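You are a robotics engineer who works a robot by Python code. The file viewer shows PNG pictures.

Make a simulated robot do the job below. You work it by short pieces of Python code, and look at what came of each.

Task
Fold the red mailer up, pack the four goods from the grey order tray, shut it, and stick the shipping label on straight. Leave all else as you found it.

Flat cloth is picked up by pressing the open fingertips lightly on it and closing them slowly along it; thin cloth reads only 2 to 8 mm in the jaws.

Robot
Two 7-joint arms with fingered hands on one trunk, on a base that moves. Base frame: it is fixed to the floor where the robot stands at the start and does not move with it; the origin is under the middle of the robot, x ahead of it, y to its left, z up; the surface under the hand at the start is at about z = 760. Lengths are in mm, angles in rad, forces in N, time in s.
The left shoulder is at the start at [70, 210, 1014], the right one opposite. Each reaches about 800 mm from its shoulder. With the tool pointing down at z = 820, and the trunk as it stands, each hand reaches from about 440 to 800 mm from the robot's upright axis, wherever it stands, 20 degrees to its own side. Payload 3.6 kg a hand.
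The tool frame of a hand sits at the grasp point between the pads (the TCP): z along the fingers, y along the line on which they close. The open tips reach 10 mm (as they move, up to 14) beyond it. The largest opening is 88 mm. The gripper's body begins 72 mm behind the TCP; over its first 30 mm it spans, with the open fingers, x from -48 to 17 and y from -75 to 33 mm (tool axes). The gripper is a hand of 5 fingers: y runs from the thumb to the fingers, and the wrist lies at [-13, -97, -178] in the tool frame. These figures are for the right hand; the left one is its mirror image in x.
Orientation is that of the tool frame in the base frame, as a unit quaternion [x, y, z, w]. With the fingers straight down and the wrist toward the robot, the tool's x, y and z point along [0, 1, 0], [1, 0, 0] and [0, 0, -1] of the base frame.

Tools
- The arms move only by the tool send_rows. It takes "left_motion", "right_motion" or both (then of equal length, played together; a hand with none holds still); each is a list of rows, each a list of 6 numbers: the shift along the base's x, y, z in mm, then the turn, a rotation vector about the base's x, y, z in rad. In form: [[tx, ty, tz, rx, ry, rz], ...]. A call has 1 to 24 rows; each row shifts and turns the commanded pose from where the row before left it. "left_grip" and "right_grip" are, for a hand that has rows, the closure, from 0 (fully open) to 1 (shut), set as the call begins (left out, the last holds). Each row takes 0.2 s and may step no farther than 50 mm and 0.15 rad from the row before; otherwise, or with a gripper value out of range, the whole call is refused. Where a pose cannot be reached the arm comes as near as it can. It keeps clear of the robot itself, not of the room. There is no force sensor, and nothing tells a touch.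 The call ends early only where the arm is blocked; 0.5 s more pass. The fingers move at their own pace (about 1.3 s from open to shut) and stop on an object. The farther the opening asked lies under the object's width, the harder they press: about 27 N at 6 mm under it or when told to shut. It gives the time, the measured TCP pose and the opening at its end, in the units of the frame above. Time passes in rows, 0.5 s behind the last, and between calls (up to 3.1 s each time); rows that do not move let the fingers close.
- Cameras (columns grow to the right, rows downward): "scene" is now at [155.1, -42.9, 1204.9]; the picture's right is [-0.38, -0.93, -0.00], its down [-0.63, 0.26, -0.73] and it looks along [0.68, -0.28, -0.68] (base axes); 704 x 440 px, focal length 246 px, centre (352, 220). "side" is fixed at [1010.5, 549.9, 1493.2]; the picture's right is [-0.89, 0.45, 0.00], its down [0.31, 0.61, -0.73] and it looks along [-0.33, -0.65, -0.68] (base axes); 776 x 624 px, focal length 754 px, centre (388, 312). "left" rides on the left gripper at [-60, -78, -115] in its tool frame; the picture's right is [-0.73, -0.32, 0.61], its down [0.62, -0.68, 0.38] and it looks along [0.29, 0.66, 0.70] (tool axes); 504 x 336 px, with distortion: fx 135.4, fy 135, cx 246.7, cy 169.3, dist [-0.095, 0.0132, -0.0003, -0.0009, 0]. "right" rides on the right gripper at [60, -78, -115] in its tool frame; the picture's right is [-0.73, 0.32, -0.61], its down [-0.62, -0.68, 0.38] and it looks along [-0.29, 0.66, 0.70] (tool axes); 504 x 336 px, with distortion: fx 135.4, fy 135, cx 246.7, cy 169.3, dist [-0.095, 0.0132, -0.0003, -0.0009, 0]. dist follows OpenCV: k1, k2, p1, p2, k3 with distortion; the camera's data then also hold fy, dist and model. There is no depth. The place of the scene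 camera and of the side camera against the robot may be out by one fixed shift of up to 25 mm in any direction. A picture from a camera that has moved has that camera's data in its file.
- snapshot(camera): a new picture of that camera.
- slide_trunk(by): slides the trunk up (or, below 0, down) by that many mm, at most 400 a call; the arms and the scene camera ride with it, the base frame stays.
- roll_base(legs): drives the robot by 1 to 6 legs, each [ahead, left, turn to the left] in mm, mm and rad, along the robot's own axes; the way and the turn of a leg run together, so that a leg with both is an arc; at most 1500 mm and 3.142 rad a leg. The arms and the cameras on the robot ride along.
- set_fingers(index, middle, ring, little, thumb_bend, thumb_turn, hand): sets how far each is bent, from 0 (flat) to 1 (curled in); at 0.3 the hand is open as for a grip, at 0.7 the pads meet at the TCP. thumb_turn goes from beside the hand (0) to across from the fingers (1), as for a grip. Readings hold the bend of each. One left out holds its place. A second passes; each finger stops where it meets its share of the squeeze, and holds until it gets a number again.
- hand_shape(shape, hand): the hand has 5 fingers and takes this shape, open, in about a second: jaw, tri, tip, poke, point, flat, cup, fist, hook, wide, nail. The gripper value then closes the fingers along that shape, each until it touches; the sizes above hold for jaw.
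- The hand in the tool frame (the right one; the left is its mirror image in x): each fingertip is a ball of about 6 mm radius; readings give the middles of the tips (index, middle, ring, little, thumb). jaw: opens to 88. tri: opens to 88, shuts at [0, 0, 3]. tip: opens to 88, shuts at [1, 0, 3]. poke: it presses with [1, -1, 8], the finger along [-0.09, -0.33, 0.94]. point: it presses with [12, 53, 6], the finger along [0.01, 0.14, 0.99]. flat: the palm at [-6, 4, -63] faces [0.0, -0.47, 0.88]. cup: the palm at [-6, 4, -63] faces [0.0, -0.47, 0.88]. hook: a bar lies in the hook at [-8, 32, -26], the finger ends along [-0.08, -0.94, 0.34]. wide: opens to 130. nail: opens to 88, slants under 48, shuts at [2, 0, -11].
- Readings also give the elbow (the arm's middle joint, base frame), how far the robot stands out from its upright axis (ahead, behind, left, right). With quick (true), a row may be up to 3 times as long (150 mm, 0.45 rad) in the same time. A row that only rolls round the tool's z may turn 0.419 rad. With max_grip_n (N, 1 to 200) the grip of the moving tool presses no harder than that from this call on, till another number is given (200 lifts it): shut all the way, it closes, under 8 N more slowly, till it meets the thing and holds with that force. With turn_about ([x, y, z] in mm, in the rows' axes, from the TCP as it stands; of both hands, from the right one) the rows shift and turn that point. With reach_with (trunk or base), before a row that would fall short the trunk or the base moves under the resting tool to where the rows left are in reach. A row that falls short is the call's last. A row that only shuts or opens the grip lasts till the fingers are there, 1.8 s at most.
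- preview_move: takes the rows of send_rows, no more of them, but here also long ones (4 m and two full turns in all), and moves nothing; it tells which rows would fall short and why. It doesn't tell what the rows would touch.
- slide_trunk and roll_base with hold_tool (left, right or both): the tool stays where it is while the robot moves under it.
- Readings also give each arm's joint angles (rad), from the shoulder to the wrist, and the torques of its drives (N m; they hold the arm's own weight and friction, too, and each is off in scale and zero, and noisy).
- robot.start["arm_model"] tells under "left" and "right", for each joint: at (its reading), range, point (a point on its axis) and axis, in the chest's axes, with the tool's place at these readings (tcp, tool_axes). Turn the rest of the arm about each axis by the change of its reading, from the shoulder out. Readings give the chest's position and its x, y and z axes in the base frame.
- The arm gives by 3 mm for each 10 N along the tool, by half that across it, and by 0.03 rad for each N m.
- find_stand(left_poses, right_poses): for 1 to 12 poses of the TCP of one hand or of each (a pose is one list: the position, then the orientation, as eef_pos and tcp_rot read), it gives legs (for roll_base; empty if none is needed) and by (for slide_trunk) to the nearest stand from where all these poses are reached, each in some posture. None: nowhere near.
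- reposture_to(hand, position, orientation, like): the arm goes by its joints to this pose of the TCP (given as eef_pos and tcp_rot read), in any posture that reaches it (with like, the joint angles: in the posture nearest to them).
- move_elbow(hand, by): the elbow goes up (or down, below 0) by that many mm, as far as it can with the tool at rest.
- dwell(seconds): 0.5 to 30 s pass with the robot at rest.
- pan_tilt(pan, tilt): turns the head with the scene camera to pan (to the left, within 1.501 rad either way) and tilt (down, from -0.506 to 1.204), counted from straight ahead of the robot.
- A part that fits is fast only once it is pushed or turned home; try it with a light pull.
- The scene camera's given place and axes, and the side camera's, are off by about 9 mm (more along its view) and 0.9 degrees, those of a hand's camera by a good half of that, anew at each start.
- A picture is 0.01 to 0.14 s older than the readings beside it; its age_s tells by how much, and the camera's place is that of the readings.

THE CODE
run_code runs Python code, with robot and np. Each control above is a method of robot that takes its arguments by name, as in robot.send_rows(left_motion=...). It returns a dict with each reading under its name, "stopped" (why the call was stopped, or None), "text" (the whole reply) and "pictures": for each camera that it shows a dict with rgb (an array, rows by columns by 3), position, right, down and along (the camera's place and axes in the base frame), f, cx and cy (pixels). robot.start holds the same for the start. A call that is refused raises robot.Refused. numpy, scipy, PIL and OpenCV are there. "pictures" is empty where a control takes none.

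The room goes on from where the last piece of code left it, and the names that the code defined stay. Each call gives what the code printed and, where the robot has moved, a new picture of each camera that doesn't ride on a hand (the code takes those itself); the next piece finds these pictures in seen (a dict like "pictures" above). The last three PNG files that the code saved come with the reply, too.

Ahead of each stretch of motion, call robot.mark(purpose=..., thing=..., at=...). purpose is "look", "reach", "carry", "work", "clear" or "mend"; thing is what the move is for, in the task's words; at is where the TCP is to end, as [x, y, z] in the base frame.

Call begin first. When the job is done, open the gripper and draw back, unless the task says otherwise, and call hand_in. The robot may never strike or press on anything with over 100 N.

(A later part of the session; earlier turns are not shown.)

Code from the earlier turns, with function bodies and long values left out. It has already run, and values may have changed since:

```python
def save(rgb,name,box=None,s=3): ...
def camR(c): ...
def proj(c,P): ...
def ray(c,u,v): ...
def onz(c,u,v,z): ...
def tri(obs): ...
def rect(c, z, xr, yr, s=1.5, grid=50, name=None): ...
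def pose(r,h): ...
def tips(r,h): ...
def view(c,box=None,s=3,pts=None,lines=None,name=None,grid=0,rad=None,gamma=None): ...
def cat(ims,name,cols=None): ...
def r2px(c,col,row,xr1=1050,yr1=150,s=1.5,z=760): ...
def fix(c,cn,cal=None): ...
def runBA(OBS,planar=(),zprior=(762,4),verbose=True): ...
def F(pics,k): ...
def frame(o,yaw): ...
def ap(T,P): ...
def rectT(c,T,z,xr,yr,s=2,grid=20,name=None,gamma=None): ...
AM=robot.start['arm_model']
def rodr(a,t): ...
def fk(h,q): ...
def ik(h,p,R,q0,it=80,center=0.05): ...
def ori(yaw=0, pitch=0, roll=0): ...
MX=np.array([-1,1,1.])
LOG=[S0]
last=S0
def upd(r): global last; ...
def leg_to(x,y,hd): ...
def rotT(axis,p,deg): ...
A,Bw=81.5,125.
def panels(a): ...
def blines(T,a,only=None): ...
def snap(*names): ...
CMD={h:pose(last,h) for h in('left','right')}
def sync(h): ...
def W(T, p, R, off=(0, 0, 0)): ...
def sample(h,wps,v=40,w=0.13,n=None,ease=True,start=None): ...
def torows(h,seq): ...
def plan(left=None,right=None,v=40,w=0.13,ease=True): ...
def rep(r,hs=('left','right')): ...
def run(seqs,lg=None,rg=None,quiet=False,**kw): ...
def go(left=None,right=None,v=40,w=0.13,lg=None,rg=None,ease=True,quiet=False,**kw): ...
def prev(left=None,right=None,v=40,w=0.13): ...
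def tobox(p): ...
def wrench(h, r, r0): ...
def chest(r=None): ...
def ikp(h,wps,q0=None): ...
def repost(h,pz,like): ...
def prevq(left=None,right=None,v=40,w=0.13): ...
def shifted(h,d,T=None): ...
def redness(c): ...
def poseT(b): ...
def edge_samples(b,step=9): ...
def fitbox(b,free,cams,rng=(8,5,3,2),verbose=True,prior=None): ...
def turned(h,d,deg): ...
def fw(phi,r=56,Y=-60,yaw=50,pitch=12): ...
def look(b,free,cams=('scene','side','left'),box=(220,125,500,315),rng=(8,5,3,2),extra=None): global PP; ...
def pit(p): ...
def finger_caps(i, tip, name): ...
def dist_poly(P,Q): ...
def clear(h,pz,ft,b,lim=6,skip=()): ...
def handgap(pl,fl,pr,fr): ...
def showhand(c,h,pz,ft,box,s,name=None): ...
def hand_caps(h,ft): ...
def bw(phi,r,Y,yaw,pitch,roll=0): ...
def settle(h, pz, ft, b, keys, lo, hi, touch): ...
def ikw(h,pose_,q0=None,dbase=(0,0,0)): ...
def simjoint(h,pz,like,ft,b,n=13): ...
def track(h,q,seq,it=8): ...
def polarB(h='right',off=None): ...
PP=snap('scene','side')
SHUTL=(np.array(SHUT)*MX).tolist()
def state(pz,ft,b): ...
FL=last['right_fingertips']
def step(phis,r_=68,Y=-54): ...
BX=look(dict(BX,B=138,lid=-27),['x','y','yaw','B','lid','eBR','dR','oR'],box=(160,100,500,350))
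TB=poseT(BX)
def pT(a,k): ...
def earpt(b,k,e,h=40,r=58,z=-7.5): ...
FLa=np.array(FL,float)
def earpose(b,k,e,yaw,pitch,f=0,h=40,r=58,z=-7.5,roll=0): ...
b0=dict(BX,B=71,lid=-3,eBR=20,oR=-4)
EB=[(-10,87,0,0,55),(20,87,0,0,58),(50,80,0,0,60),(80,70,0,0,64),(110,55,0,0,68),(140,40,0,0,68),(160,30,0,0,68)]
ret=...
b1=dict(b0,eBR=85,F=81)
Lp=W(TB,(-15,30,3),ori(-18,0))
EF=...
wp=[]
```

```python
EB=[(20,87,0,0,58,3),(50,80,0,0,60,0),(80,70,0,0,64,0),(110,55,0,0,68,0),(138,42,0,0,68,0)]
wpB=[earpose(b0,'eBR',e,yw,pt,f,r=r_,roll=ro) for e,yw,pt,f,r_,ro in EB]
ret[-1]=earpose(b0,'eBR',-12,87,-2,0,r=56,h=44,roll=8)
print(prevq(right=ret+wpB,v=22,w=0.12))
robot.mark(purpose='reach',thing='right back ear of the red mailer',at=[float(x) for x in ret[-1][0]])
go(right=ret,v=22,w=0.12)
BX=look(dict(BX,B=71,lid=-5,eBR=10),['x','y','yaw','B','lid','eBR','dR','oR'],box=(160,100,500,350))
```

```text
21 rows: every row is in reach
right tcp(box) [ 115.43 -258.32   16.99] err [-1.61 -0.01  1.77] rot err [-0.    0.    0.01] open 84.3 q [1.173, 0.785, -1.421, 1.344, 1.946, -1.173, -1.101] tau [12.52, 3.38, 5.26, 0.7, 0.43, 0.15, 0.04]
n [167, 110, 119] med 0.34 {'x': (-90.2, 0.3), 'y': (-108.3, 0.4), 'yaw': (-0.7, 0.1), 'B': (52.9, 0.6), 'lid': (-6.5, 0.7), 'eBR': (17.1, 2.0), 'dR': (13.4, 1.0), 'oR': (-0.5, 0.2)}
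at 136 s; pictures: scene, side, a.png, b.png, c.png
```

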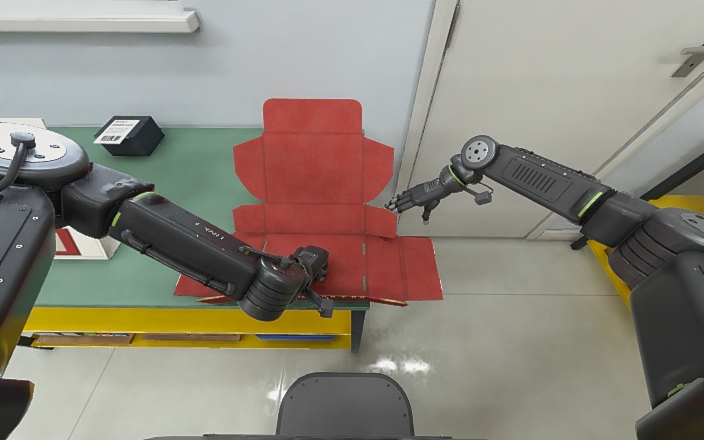

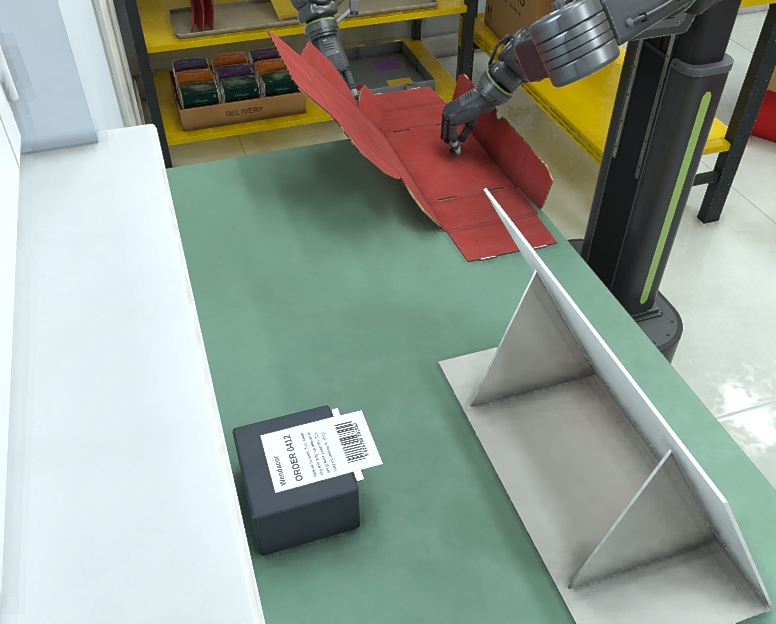

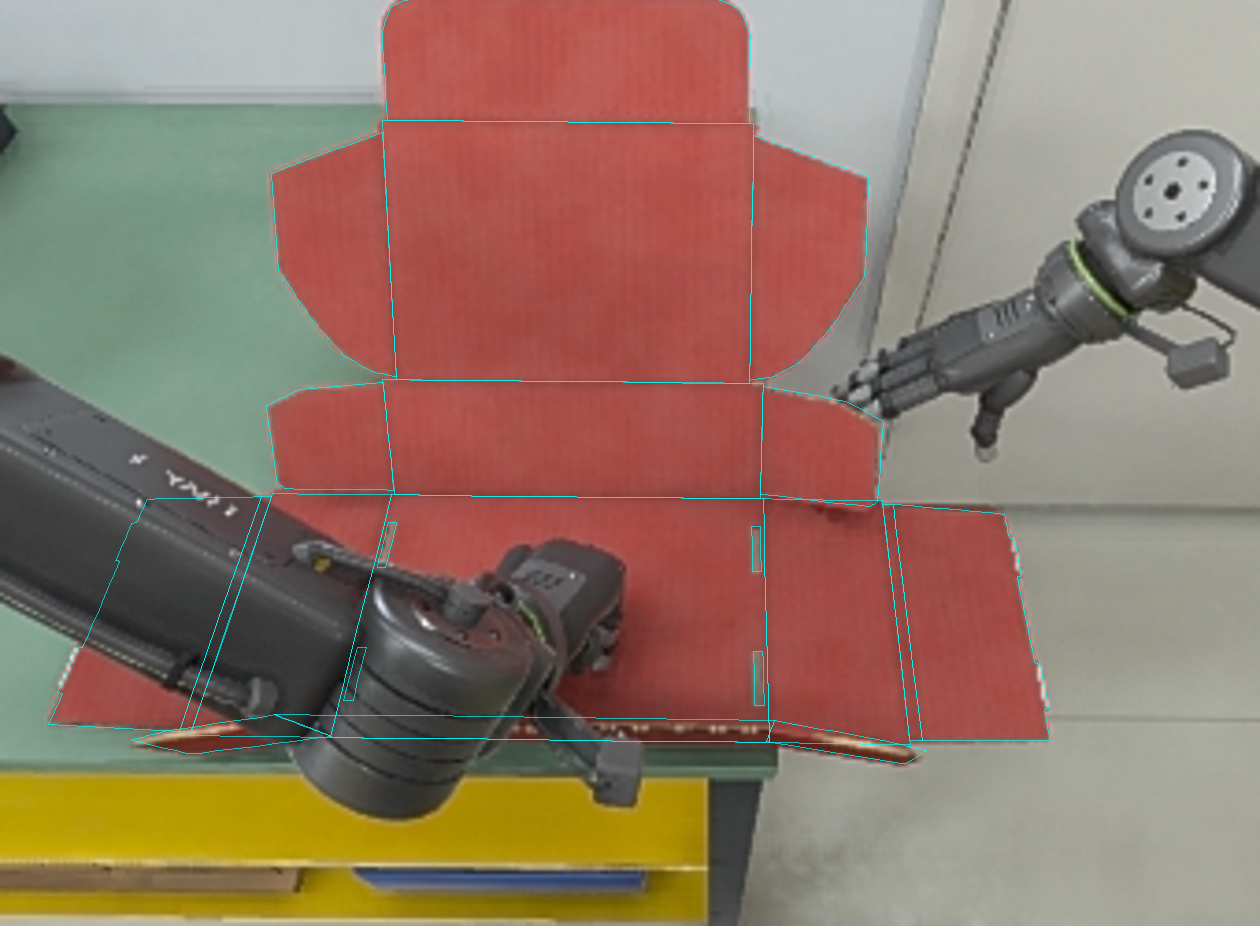

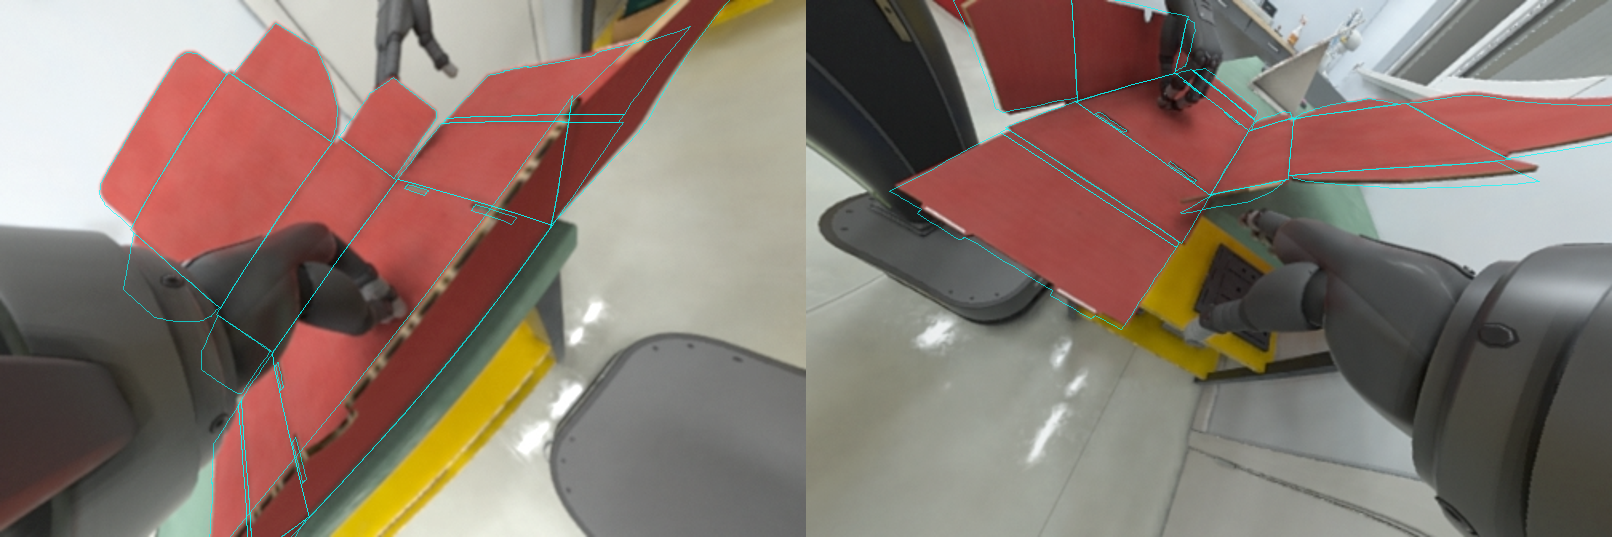

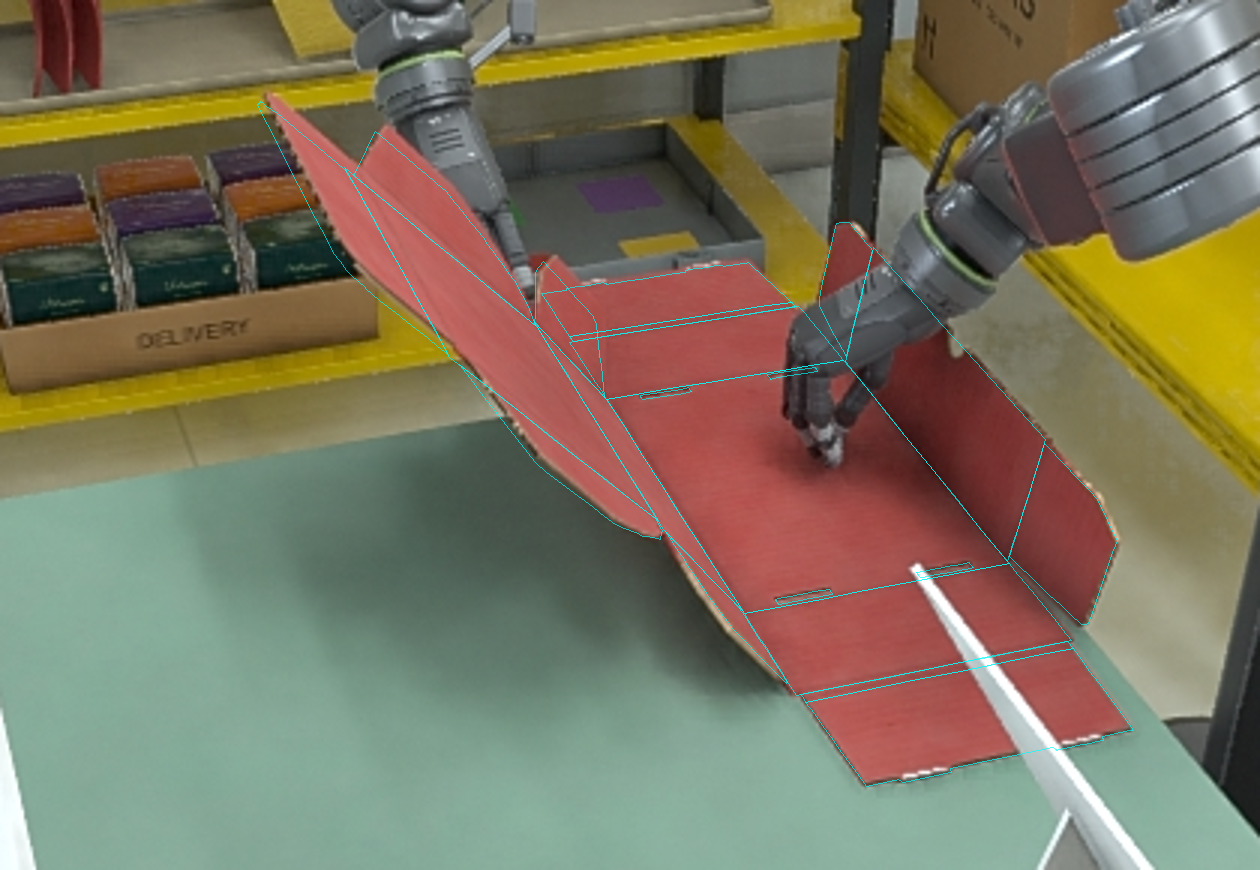

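```python
BX=fitbox(dict(BX,iR=0),['x','y','yaw','B','lid','eBR','dR','oR','iR','F','eFR','eFL','tuck','eBL','dL'],[F(PP,k) for k in('scene','side','left','right')],rng=(5,3,2))
TB=poseT(BX)
def earsim(h,k,b,pz,ft):
    N,P,Rr=hand_caps(h,ft); Pb=tobox(pz[0]+P@pz[1].T)
    for th in np.arange(178,-30,-1.):
        d=dist_poly(Pb,panels(dict(b,**{k:th}))[k])-Rr-1
        if d.min()<0:
            j=d.argmin(); q=ap(np.linalg.inv(pT(dict(b,**{k:th}),k)),Pb[j])
            return th+1,N[j],round(abs(q[0])-A),round(abs(q[1])-123),round(q[2])
    return -30,None,0,0,0
b0=dict(BX,B=56)
print('back ear')
EB=[(20,87,0,0,56,42,8),(50,82,-3,0,58,42,4),(80,74,-6,0,62,38,0),(105,66,-9,0,68,28,0),(124,58,-12,0,68,16,0)]
wpB=[]
for e,yw,pt,f,r_,h_,ro in EB:
    pz=earpose(b0,'eBR',e,yw,pt,f,r=r_,h=h_,roll=ro); wpB.append(pz)
    s=earsim('right','eBR',b0,pz,FL)
    print(e,'->',s,np.round(tobox(pz[0])),clear('right',pz,FL,dict(b0,eBR=s[0]),lim=15,skip=('eBR',)),handgap(CMD['left'],SHUTL,pz,FL))
ikp('right',wpB,last['right_joint angles'])
b1=dict(BX,eBR=81)
print('front ear')
EF=[(-25,100,-10,3,52,48),(10,98,-10,3,52,48),(45,96,-12,3,52,48),(75,98,-14,2,50,42),(100,104,-16,1,56,30),(126,112,-18,1,54,16)]
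wpF=[]
for e,yw,pt,f,r_,h_ in EF:
    pz=earpose(b1,'eFR',e,yw,pt,f,r=r_,h=h_); wpF.append(pz)
    s=earsim('right','eFR',b1,pz,FL)
    print(e,'->',s,np.round(tobox(pz[0])),clear('right',pz,FL,dict(b1,eFR=s[0]),lim=15,skip=('eFR',)),handgap(CMD['left'],SHUTL,pz,FL))
ikp('right',wpF,[0.95,1.08,-1.29,2.08,1.39,-0.85,-0.33])
```

```text
n [171, 122, 122, 138] med 0.43 {'x': (-90.1, 0.3), 'y': (-107.7, 0.4), 'yaw': (-0.7, 0.1), 'B': (53.1, 0.5), 'lid': (-5.7, 0.8), 'eBR': (23.7, 0.6), 'dR': (11.4, 1.0), 'oR': (-1.9, 0.6), 'iR': (-1.0, 1.3), 'F': (79.1, 0.7), 'eFR': (-6.6, 0.5), 'eFL': (-6.3, 1.0), 'tuck': (-1.7, 0.8), 'eBL': (-0.2, 0.8), 'dL': (-3.0, 0.8)}
back ear
20 -> (np.float64(22.0), np.str_('index'), 55, 77, -8) [  98. -260.   19.]  index-index 160
50 -> (np.float64(51.0), np.str_('index'), 42, 58, -7) [  70. -249.   39.]  index-index 140
80 -> (np.float64(81.0), np.str_('index'), 38, 62, -7) [  40. -224.   52.]  index-index 112
105 -> (np.float64(110.0), np.str_('middle'), 34, 47, -7) [  17. -193.   52.]  index-index 82
124 -> (np.float64(133.0), np.str_('middle'), 21, 48, -7) [   5. -168.   43.]  index-index 61
ep   0 er 0.00 mg 0.28 [ 1.14  0.84 -1.41  1.43  1.96 -1.13 -1.08] elbow [-121. -495.  257.] wrist [ 130. -358.  193.]
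ep   0 er 0.00 mg 0.39 [ 1.15  0.96 -1.41  1.72  1.78 -1.02 -0.8 ] elbow [-143. -519.  269.] wrist [  83. -339.  220.]
ep   0 er 0.00 mg 0.46 [ 1.18  1.   -1.44  1.98  1.48 -0.96 -0.37] elbow [-151. -528.  277.] wrist [  31. -302.  239.]
ep   0 er 0.00 mg 0.40 [ 1.24  0.94 -1.53  2.11  1.27 -0.98  0.03] elbow [-136. -517.  280.] wrist [   0. -260.  243.]
ep   0 er 0.00 mg 0.37 [ 1.3   0.85 -1.64  2.14  1.12 -1.03  0.37] elbow [-112. -496.  284.] wrist [ -15. -223.  237.]
front ear
-25 -> (np.float64(-12.0), np.str_('little'), 71, 69, -6) [-150. -242.   22.]  cam-ring 114
10 -> (np.float64(13.0), np.str_('little'), 67, 70, -8) [-123. -249.   28.]  cam-middle 116
45 -> (np.float64(46.0), np.str_('little'), 48, 52, -7) [ -96. -238.   36.]  cam-index 107
75 -> (np.float64(76.0), np.str_('ring'), 42, 50, -7) [ -60. -231.   51.]  palm-ring 93
100 -> (np.float64(101.0), np.str_('middle'), 30, 56, -7) [ -19. -210.   49.] eBR:little 12 palm-middle 71
126 -> (np.float64(127.0), np.str_('middle'), 16, 54, -7) [ -12. -184.   37.]  index-ring 45
ep   0 er 0.00 mg 0.00 [ 0.86  1.26 -1.43  2.51  1.26 -1.02 -0.56] elbow [-234. -569.  271.] wrist [-127. -303.  214.]
ep   0 er 0.00 mg 0.08 [ 0.93  1.26 -1.42  2.44  1.35 -1.02 -0.6 ] elbow [-228. -569.  277.] wrist [-102. -311.  220.]
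ep   0 er 0.00 mg 0.13 [ 1.1   1.17 -1.53  2.38  1.37 -1.05 -0.51] elbow [-197. -557.  281.] wrist [ -78. -294.  230.]
ep   0 er 0.00 mg 0.24 [ 1.29  1.07 -1.63  2.27  1.48 -1.07 -0.55] elbow [-163. -541.  297.] wrist [ -41. -279.  247.]
ep   0 er 0.00 mg 0.33 [ 1.4   0.9  -1.72  2.1   1.57 -1.09 -0.67] elbow [-119. -508.  307.] wrist [   4. -250.  247.]
ep   0 er 0.00 mg 0.32 [ 1.43  0.77 -1.77  2.02  1.57 -1.09 -0.74] elbow [ -91. -478.  307.] wrist [  13. -214.  236.]
at 136 s; pictures: none, as the robot has not moved
```

```python
print(prevq(right=wpB,v=20,w=0.12))
robot.mark(purpose='work',thing='right back ear of the red mailer',at=[float(x) for x in wpB[-1][0]])
go(right=wpB,v=20,w=0.12)
BX=look(dict(BX,B=54,eBR=130),['x','y','yaw','B','lid','eBR'],cams=('scene','side','left','right'),box=(160,100,500,350))
```

```text
10 rows: every row is in reach
right tcp(box) [   3.85 -167.41   44.69] err [-0.68  0.35  2.02] rot err [-0. -0.  0.] open 84.1 q [1.227, 0.855, -1.555, 2.157, 1.103, -1.077, 0.344] tau [9.47, 2.52, 5.13, 0.94, -0.04, 0.57, 0.05]
n [158, 121, 119, 133] med 0.59 {'x': (-89.6, 0.2), 'y': (-108.7, 0.3), 'yaw': (-0.6, 0.1), 'B': (52.7, 0.5), 'lid': (-5.7, 0.7), 'eBR': (132.2, 16.4)}
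at 139 s; pictures: scene, side, a.png, b.png, c.png
```

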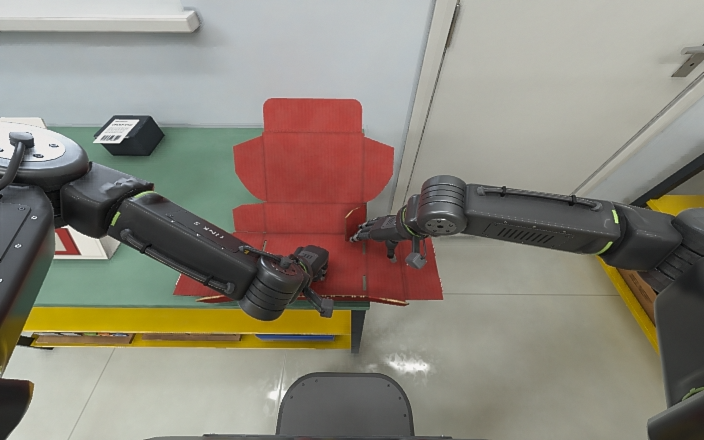

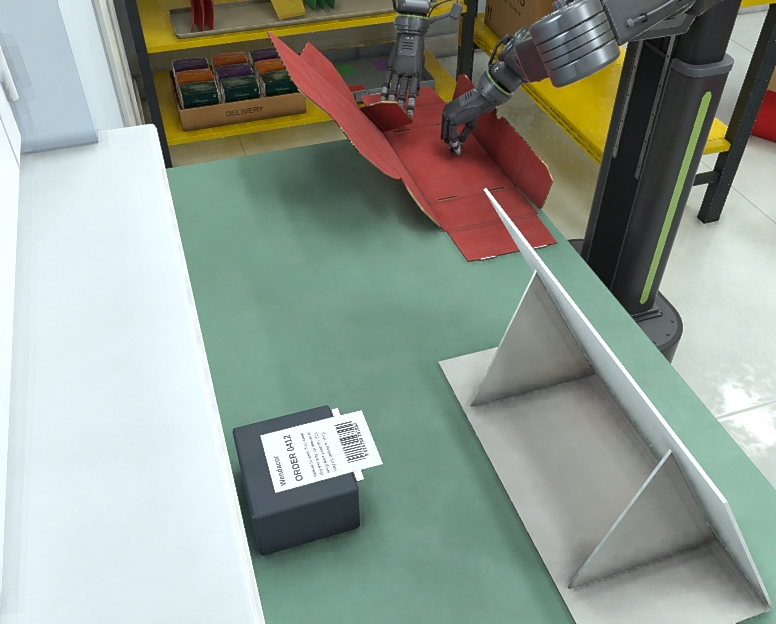

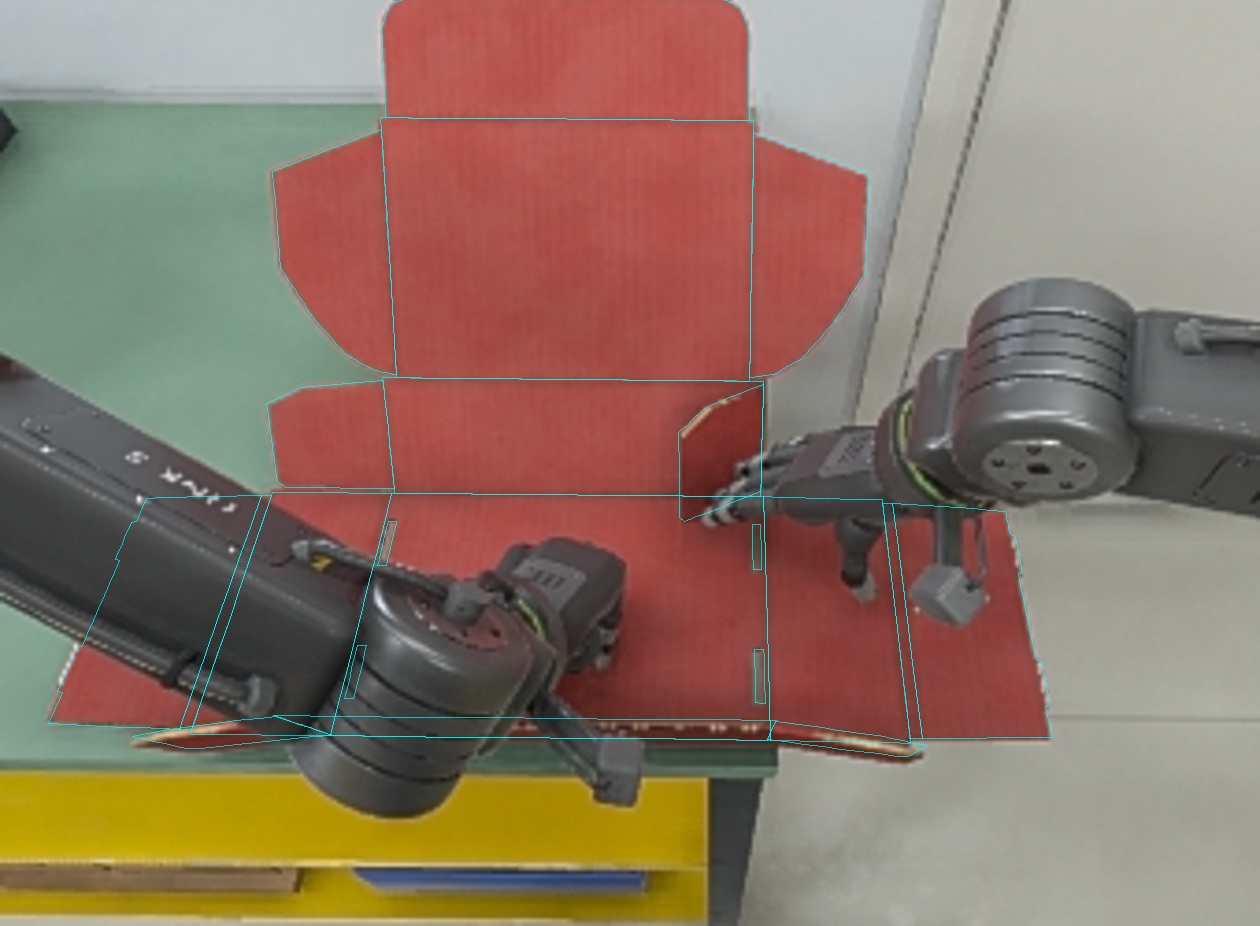

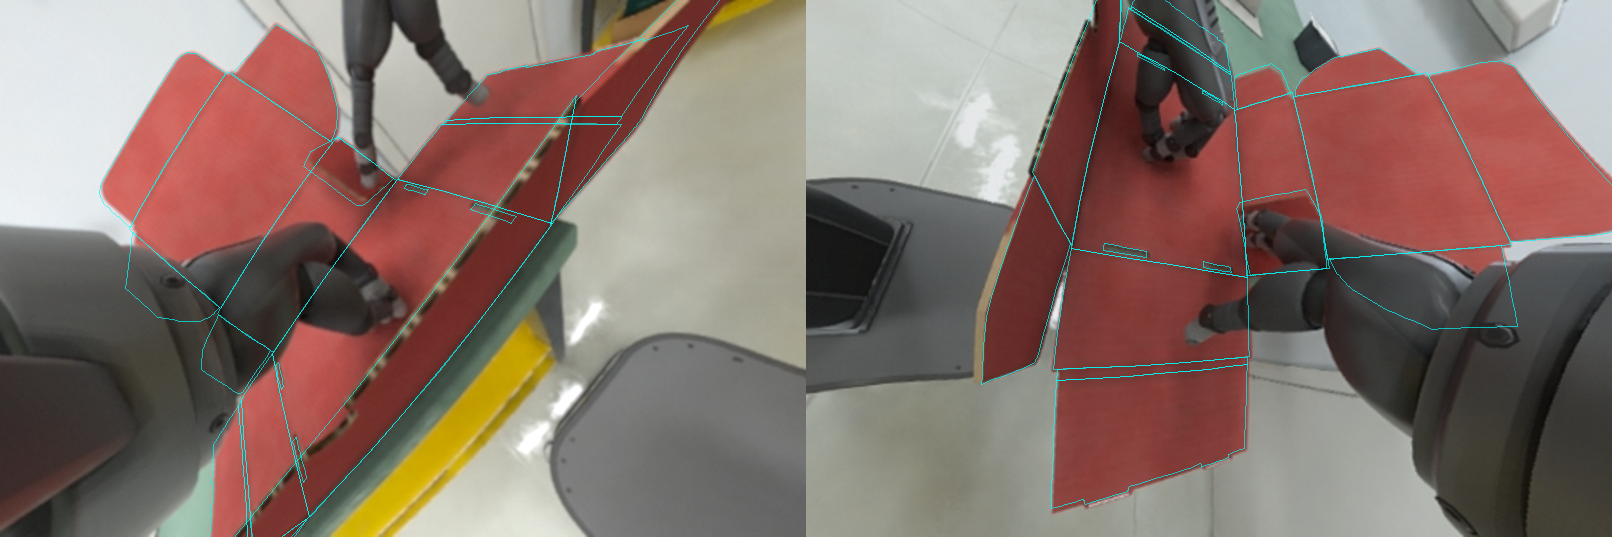

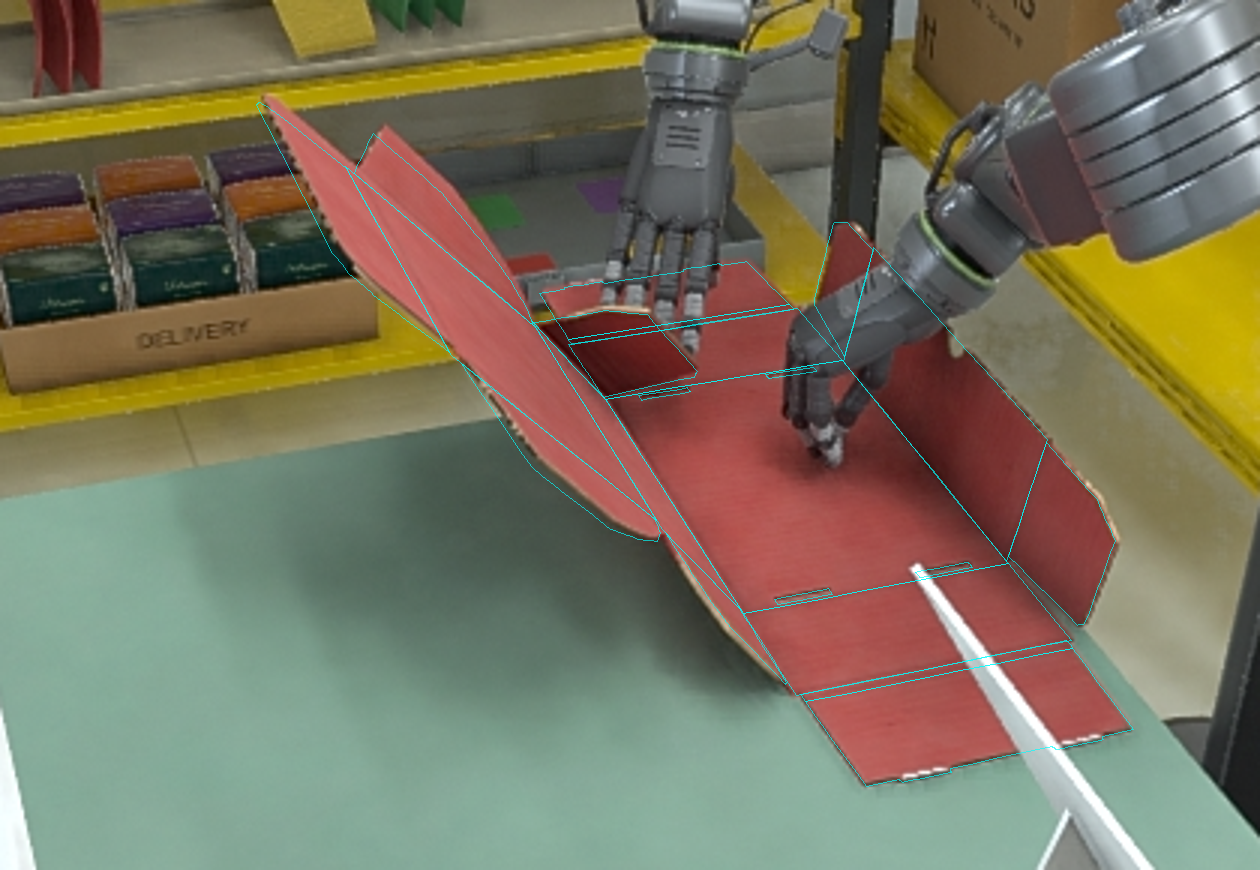

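```python
TB=poseT(BX)
def tipW(p,yaw,pitch,f=1,roll=0,h='right'): return W(TB,p,ori(yaw,pitch,roll),FLa[f]*(1 if h=='right' else MX))
def chk(h,wps,ft,b,lim=8,skip=(),v=20,other=None):
    for pz in sample(h,wps,v,0.13,ease=False):
        print(np.round(tobox(pz[0])),clear(h,pz,ft,b,lim=lim,skip=skip),other(pz) if other else '')
b0=dict(BX,B=55)
way=[earpose(b0,'eBR',98,64,-11,0,r=68,h=15),earpose(b0,'eBR',68,70,-10,0,r=68,h=18),tipW((-5,-205,55),85,-10),tipW((-60,-216,58),95,-10),tipW((-112,-212,56),102,-10)]
b1=dict(BX,eBR=81)
EF=[(-25,104,-10,3,52,48),(10,100,-10,3,52,48),(45,97,-12,3,52,48),(75,98,-14,2,50,42),(100,104,-16,1,56,30),(128,112,-18,1,54,16)]
wpF=[earpose(b1,'eFR',e,yw,pt,f,r=r_,h=h_) for e,yw,pt,f,r_,h_ in EF]
chk('right',way+wpF[:1],FL,b1)
ikp('right',way+wpF[:2],last['right_joint angles'])
print(prevq(right=way+wpF,v=30))
```

```text
[   5. -186.   44.] eBR:middle -8 
[   9. -205.   45.] eBR:middle -7 
[  17. -223.   43.] eBR:index 0 
[  22. -240.   42.]  
[  10. -255.   46.]  
[  -2. -270.   49.]  
[ -14. -284.   52.]  
[ -29. -296.   55.]  
[ -47. -302.   56.]  
[ -66. -306.   57.]  
[ -85. -304.   56.]  
[-103. -301.   55.] eFR:ring 7 
[-114. -287.   47.] eFR:ring -5 
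[-124. -272.   39.] eFR:little -3 
[-135. -258.   30.] eFR:little -3 
[-145. -244.   22.] eFR:little 5 
ep   0 er 0.00 mg 0.37 [ 1.24  0.97 -1.56  2.14  1.23 -1.    0.08] elbow [-142. -518.  281.] wrist [  -9. -261.  239.]
ep   0 er 0.00 mg 0.43 [ 1.19  1.04 -1.49  2.05  1.4  -0.98 -0.25] elbow [-162. -532.  280.] wrist [  13. -303.  234.]
ep   0 er 0.00 mg 0.37 [ 1.14  1.26 -1.43  2.14  1.61 -1.04 -0.69] elbow [-217. -565.  298.] wrist [ -15. -360.  246.]
ep   0 er 0.00 mg 0.28 [ 1.09  1.35 -1.4   2.24  1.67 -1.08 -0.88] elbow [-244. -576.  306.] wrist [ -43. -370.  249.]
ep   0 er 0.00 mg 0.16 [ 1.    1.41 -1.36  2.36  1.64 -1.08 -0.95] elbow [-262. -581.  309.] wrist [ -77. -363.  247.]
ep   0 er 0.00 mg 0.04 [ 0.91  1.26 -1.45  2.48  1.33 -1.03 -0.67] elbow [-232. -566.  274.] wrist [-117. -303.  214.]
ep   0 er 0.00 mg 0.09 [ 0.95  1.26 -1.44  2.42  1.39 -1.02 -0.66] elbow [-229. -566.  279.] wrist [ -97. -312.  220.]
18 rows: every row is in reach
at 141 s; pictures: scene, side
```

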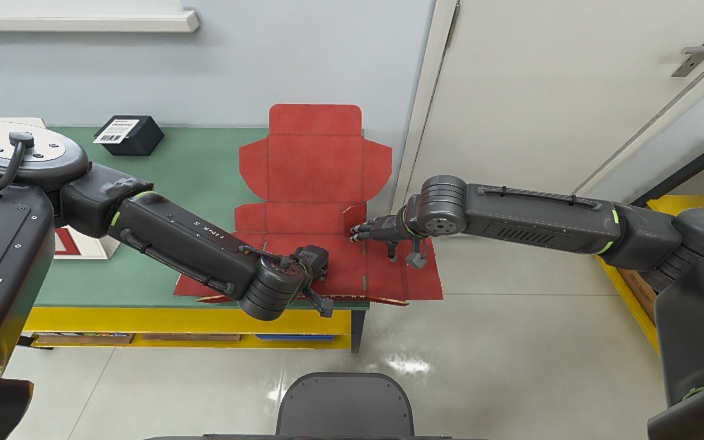

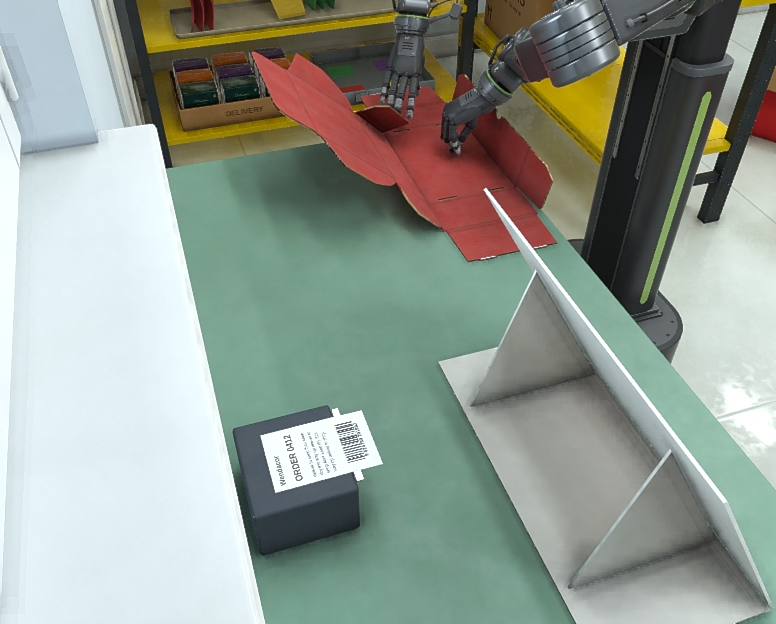

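```python
BX=look(dict(BX,B=42,eBR=126),['x','y','yaw','B','lid'],cams=('scene','side','left','right'),box=(160,100,500,350))
TB=poseT(BX); b0=dict(BX,B=BX['B']+4)
way=[earpose(b0,'eBR',96,64,-11,0,r=66,h=10),earpose(b0,'eBR',66,70,-10,0,r=66,h=14),tipW((-5,-205,55),88,-10),tipW((-70,-222,52),102,-10),tipW((-128,-216,48),110,-10),tipW((-152,-185,42),108,-10)]
b1=dict(BX,eBR=81)
EF=[(-16,104,-10,3,54,48),(10,100,-10,3,52,48),(45,97,-12,3,52,48),(75,98,-14,2,50,44),(100,104,-16,1,58,32),(126,112,-18,1,58,17)]
wpF=[earpose(b1,'eFR',e,yw,pt,f,r=r_,h=h_) for e,yw,pt,f,r_,h_ in EF]
chk('right',way+wpF[:1],FL,b1)
ikp('right',way+wpF[:2],last['right_joint angles'])
print(prevq(right=way+wpF,v=30))
```

```text
n [162, 118, 123, 140] med 0.58 {'x': (-89.7, 0.2), 'y': (-108.7, 0.3), 'yaw': (-0.5, 0.1), 'B': (43.3, 0.8), 'lid': (-3.6, 1.1)}
[   8. -186.   45.] eBR:middle -8 
[  13. -205.   46.] eBR:middle -7 
[  22. -223.   44.] eBR:index 1 
[  29. -240.   42.]  
[  17. -255.   45.]  
[   4. -270.   49.]  
[  -9. -284.   52.]  
[ -23. -297.   54.]  
[ -41. -305.   53.]  
[ -60. -312.   51.]  
[ -79. -309.   50.]  
[ -98. -305.   48.]  
[-114. -295.   46.]  
[-127. -281.   43.] eFR:little -1 
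[-135. -265.   35.] eFR:little 1 
[-139. -250.   24.] eFR:little -1 
ep   0 er 0.00 mg 0.39 [ 1.24  0.97 -1.56  2.12  1.25 -1.    0.06] elbow [-142. -518.  282.] wrist [  -3. -264.  240.]
ep   0 er 0.00 mg 0.43 [ 1.19  1.03 -1.49  2.02  1.41 -0.98 -0.27] elbow [-159. -531.  280.] wrist [  20. -304.  234.]
ep   0 er 0.00 mg 0.36 [ 1.17  1.24 -1.45  2.11  1.65 -1.05 -0.76] elbow [-211. -563.  299.] wrist [  -7. -360.  246.]
ep   0 er 0.00 mg 0.30 [ 1.12  1.34 -1.45  2.19  1.71 -1.11 -1.04] elbow [-238. -574.  306.] wrist [ -35. -373.  243.]
ep   0 er 0.00 mg 0.18 [ 1.04  1.39 -1.42  2.33  1.67 -1.12 -1.09] elbow [-255. -579.  307.] wrist [ -72. -360.  239.]
ep   0 er 0.00 mg 0.07 [ 0.97  1.36 -1.42  2.44  1.52 -1.07 -0.89] elbow [-249. -576.  296.] wrist [-101. -331.  233.]
ep   0 er 0.00 mg 0.06 [ 0.92  1.28 -1.44  2.46  1.37 -1.03 -0.71] elbow [-234. -567.  277.] wrist [-111. -309.  216.]
ep   0 er 0.00 mg 0.09 [ 0.95  1.26 -1.43  2.42  1.39 -1.02 -0.67] elbow [-229. -566.  279.] wrist [ -97. -312.  220.]
18 rows: every row is in reach
at 141 s; pictures: scene, side, a.png, b.png, c.png
```

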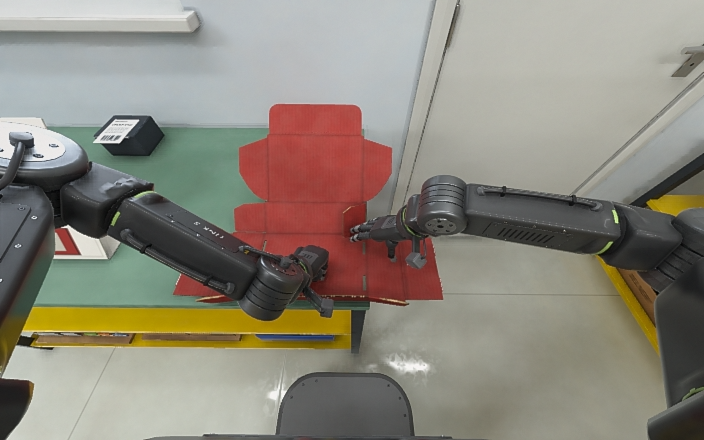

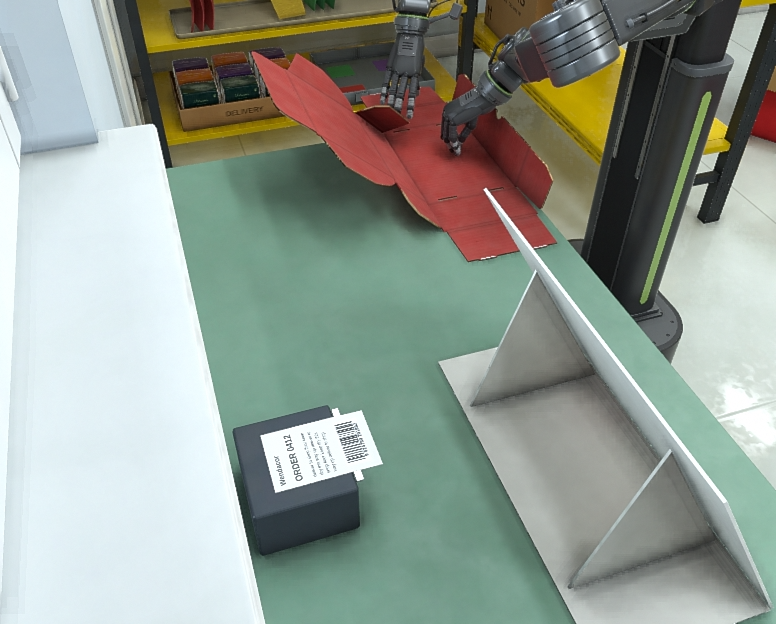

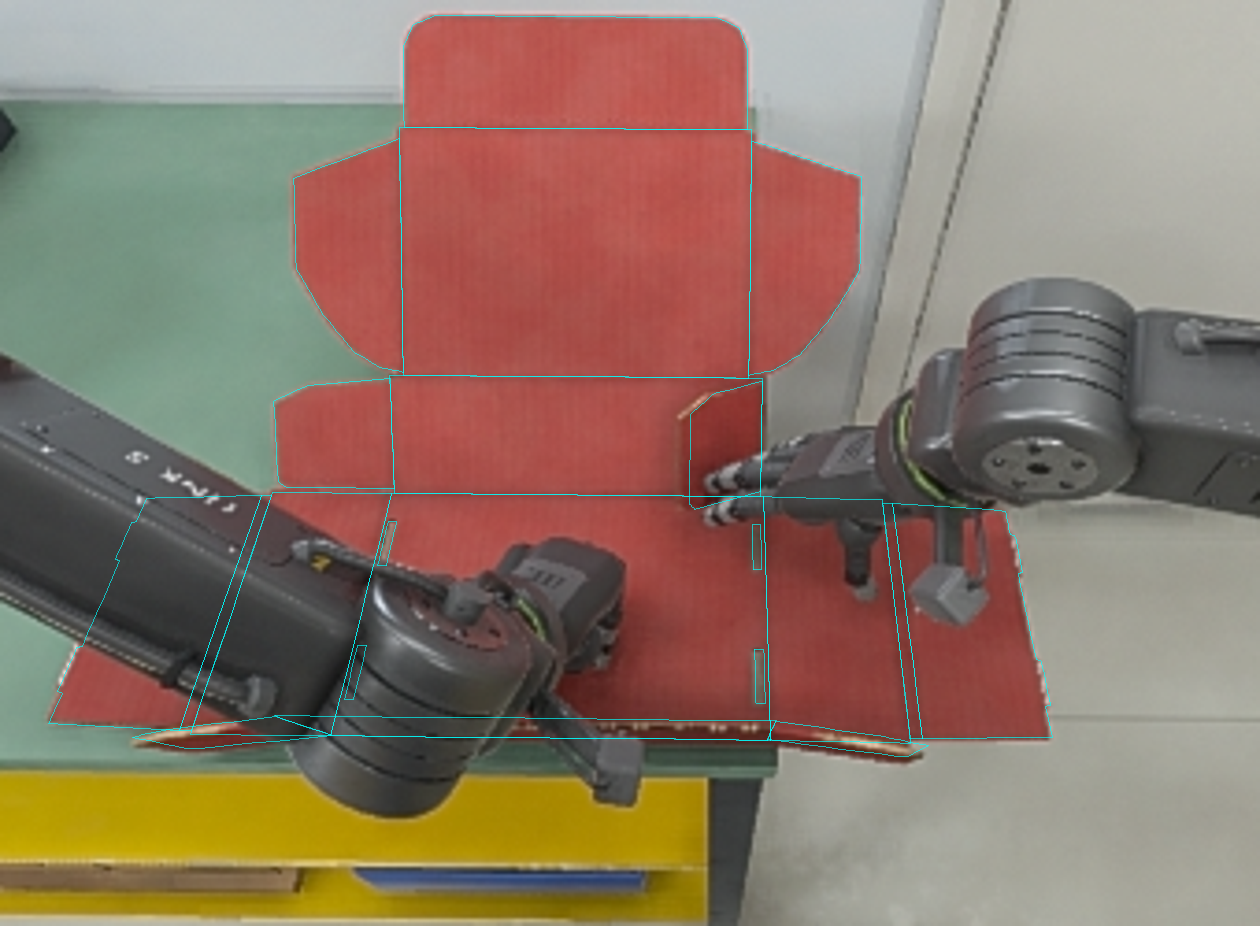

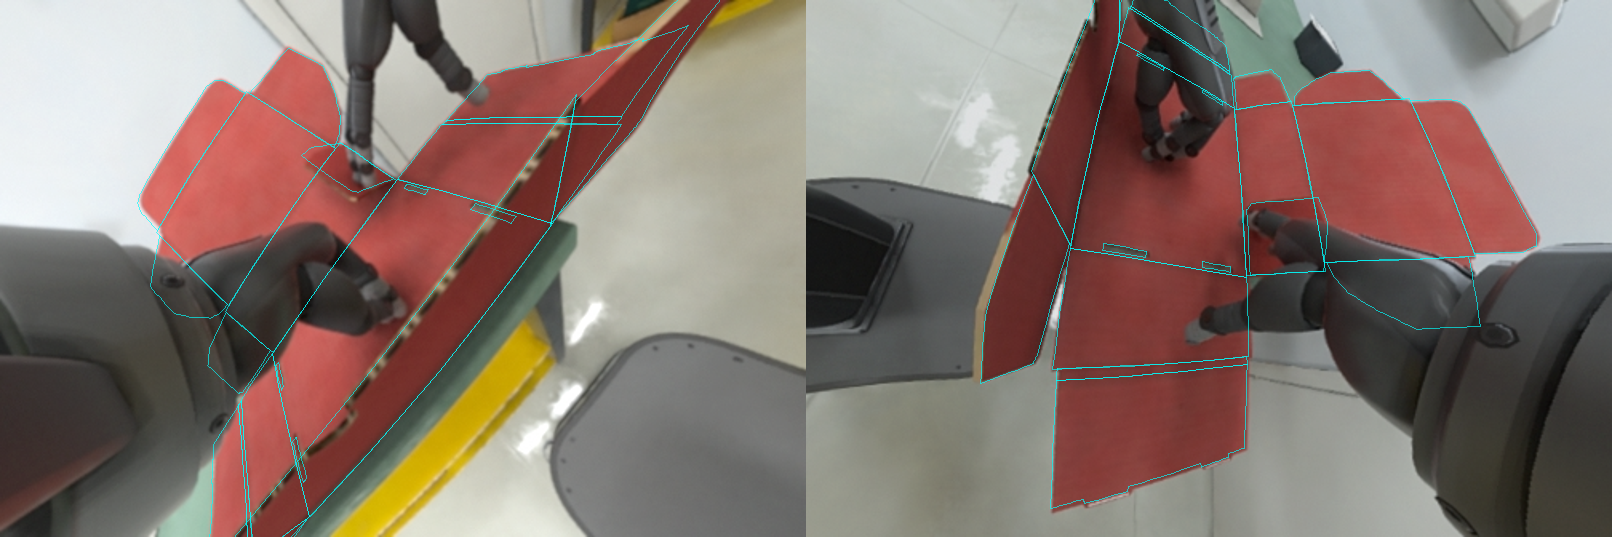

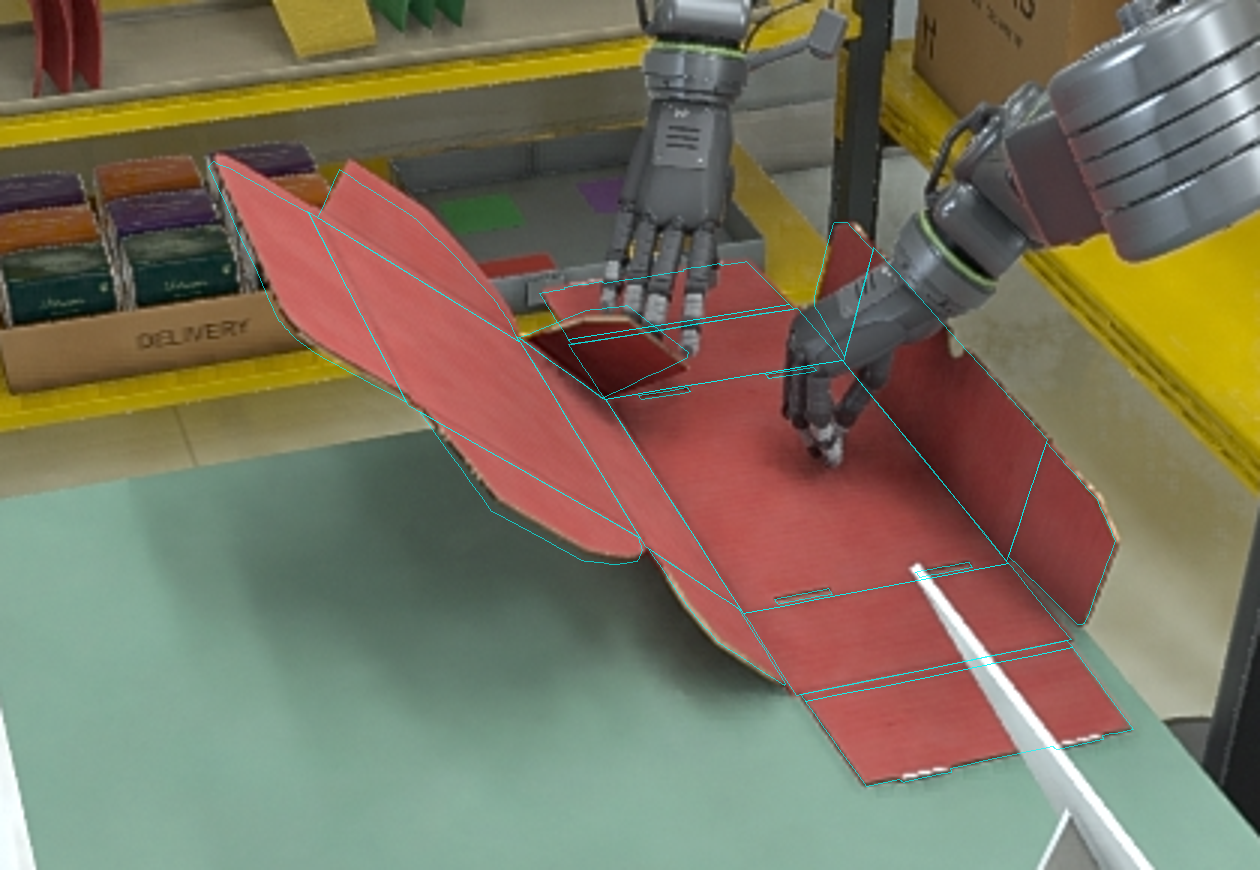

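```python
way=way[:3]+[tipW((-70,-222,56),102,-10),tipW((-138,-220,56),112,-10),tipW((-162,-190,48),110,-10)]
wpF[0]=earpose(b1,'eFR',-22,107,-10,3,r=54,h=47)
chk('right',way+wpF[:1],FL,b1,v=14)
ikp('right',way[3:]+wpF[:2],last['right_joint angles'])
s=prevq(right=way+wpF,v=30); print(s)
cl=[clear('right',pz,FL,b1,lim=3,skip=('eBR',)) for pz in sample('right',way+wpF[:1],8,0.1,ease=False)]
print([c for c in cl if c])
if 'every row' in s and not any(cl):
    robot.mark(purpose='reach',thing='right front ear of the red mailer',at=[float(x) for x in wpF[0][0]])
    go(right=way+wpF[:1],v=28)
    BX=look(dict(BX,B=46,eBR=81),['x','y','yaw','B','lid','eBR','F','eFR'],cams=('scene','side','left','right'),box=(160,100,500,350))
```

```text
[   7. -180.   44.] eBR:ring -7 
[  10. -194.   45.] eBR:middle -8 
[  14. -207.   46.] eBR:index -7 
[  20. -219.   44.] eBR:index -3 
[  26. -231.   43.]  
[  27. -243.   43.]  
[  18. -253.   45.]  
[   9. -263.   47.]  
[   0. -274.   50.]  
[  -8. -284.   52.]  
[ -17. -294.   54.]  
[ -30. -300.   55.]  
[ -43. -305.   55.]  
[ -55. -310.   55.]  
[ -69. -311.   55.]  
[ -82. -310.   55.]  
[ -96. -309.   55.]  
[-110. -308.   55.]  
[-120. -299.   53.]  
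[-129. -290.   51.]  
[-139. -280.   48.]  
[-140. -269.   40.]  
[-140. -259.   31.] eFR:little 6 
[-139. -248.   22.] eFR:little 2 
ep   0 er 0.00 mg 0.30 [ 1.15  1.34 -1.46  2.2   1.72 -1.11 -1.03] elbow [-238. -574.  308.] wrist [ -35. -373.  247.]
ep   0 er 0.00 mg 0.16 [ 1.05  1.41 -1.42  2.36  1.69 -1.14 -1.12] elbow [-261. -581.  312.] wrist [ -77. -362.  247.]
ep   0 er 0.00 mg 0.05 [ 0.97  1.38 -1.41  2.47  1.55 -1.09 -0.93] elbow [-256. -578.  301.] wrist [-106. -334.  239.]
ep   0 er 0.00 mg 0.07 [ 0.94  1.26 -1.47  2.45  1.38 -1.04 -0.76] elbow [-230. -565.  276.] wrist [-108. -306.  214.]
ep   0 er 0.00 mg 0.09 [ 0.95  1.27 -1.44  2.42  1.39 -1.02 -0.67] elbow [-229. -566.  279.] wrist [ -97. -312.  220.]
19 rows: every row is in reach
['eFR:little 2']
at 141 s; pictures: scene, side
```

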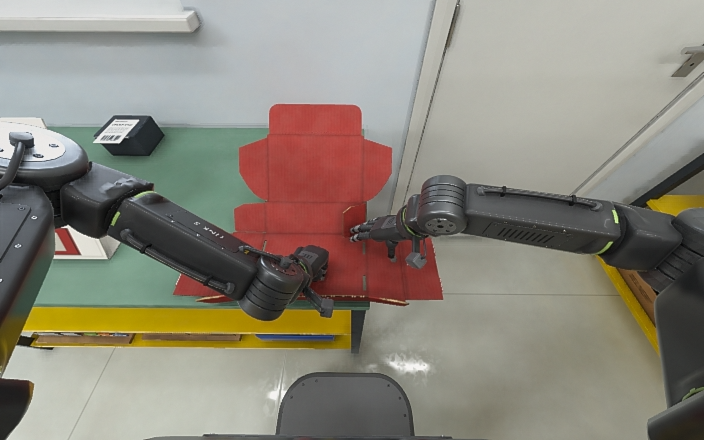

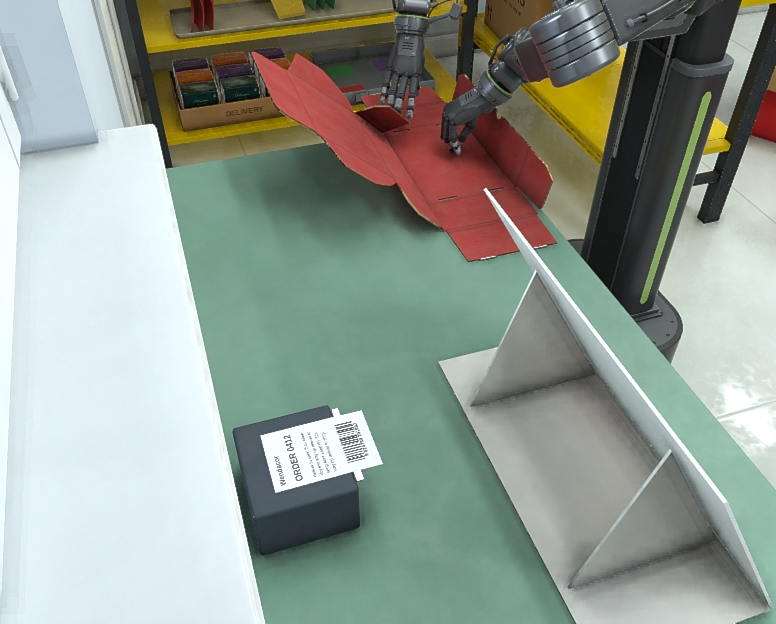

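```python
robot.mark(purpose='reach',thing='right front ear of the red mailer',at=[float(x) for x in way[-1][0]])
go(right=way,v=26)
BX=look(dict(BX,B=46,eBR=81),['x','y','yaw','B','lid','eBR','F','eFR'],cams=('scene','side','left','right'),box=(160,100,500,350))
```

```text
right tcp(box) [-143.49 -278.81   49.29] err [-3.53 -0.76  1.92] rot err [-0.    0.    0.01] open 84.1 q [1.107, 1.389, -1.541, 2.482, 1.555, -1.07, -0.923] tau [4.72, 5.26, 3.39, 1.49, 0.38, 0.36, 0.01]
n [171, 120, 128, 60] med 0.41 {'x': (-89.6, 0.3), 'y': (-108.1, 0.4), 'yaw': (-0.7, 0.1), 'B': (45.7, 0.5), 'lid': (-7.3, 0.6), 'eBR': (72.3, 0.5), 'F': (77.9, 0.7), 'eFR': (-7.0, 0.4)}
at 144 s; pictures: scene, side, a.png, b.png, c.png
```

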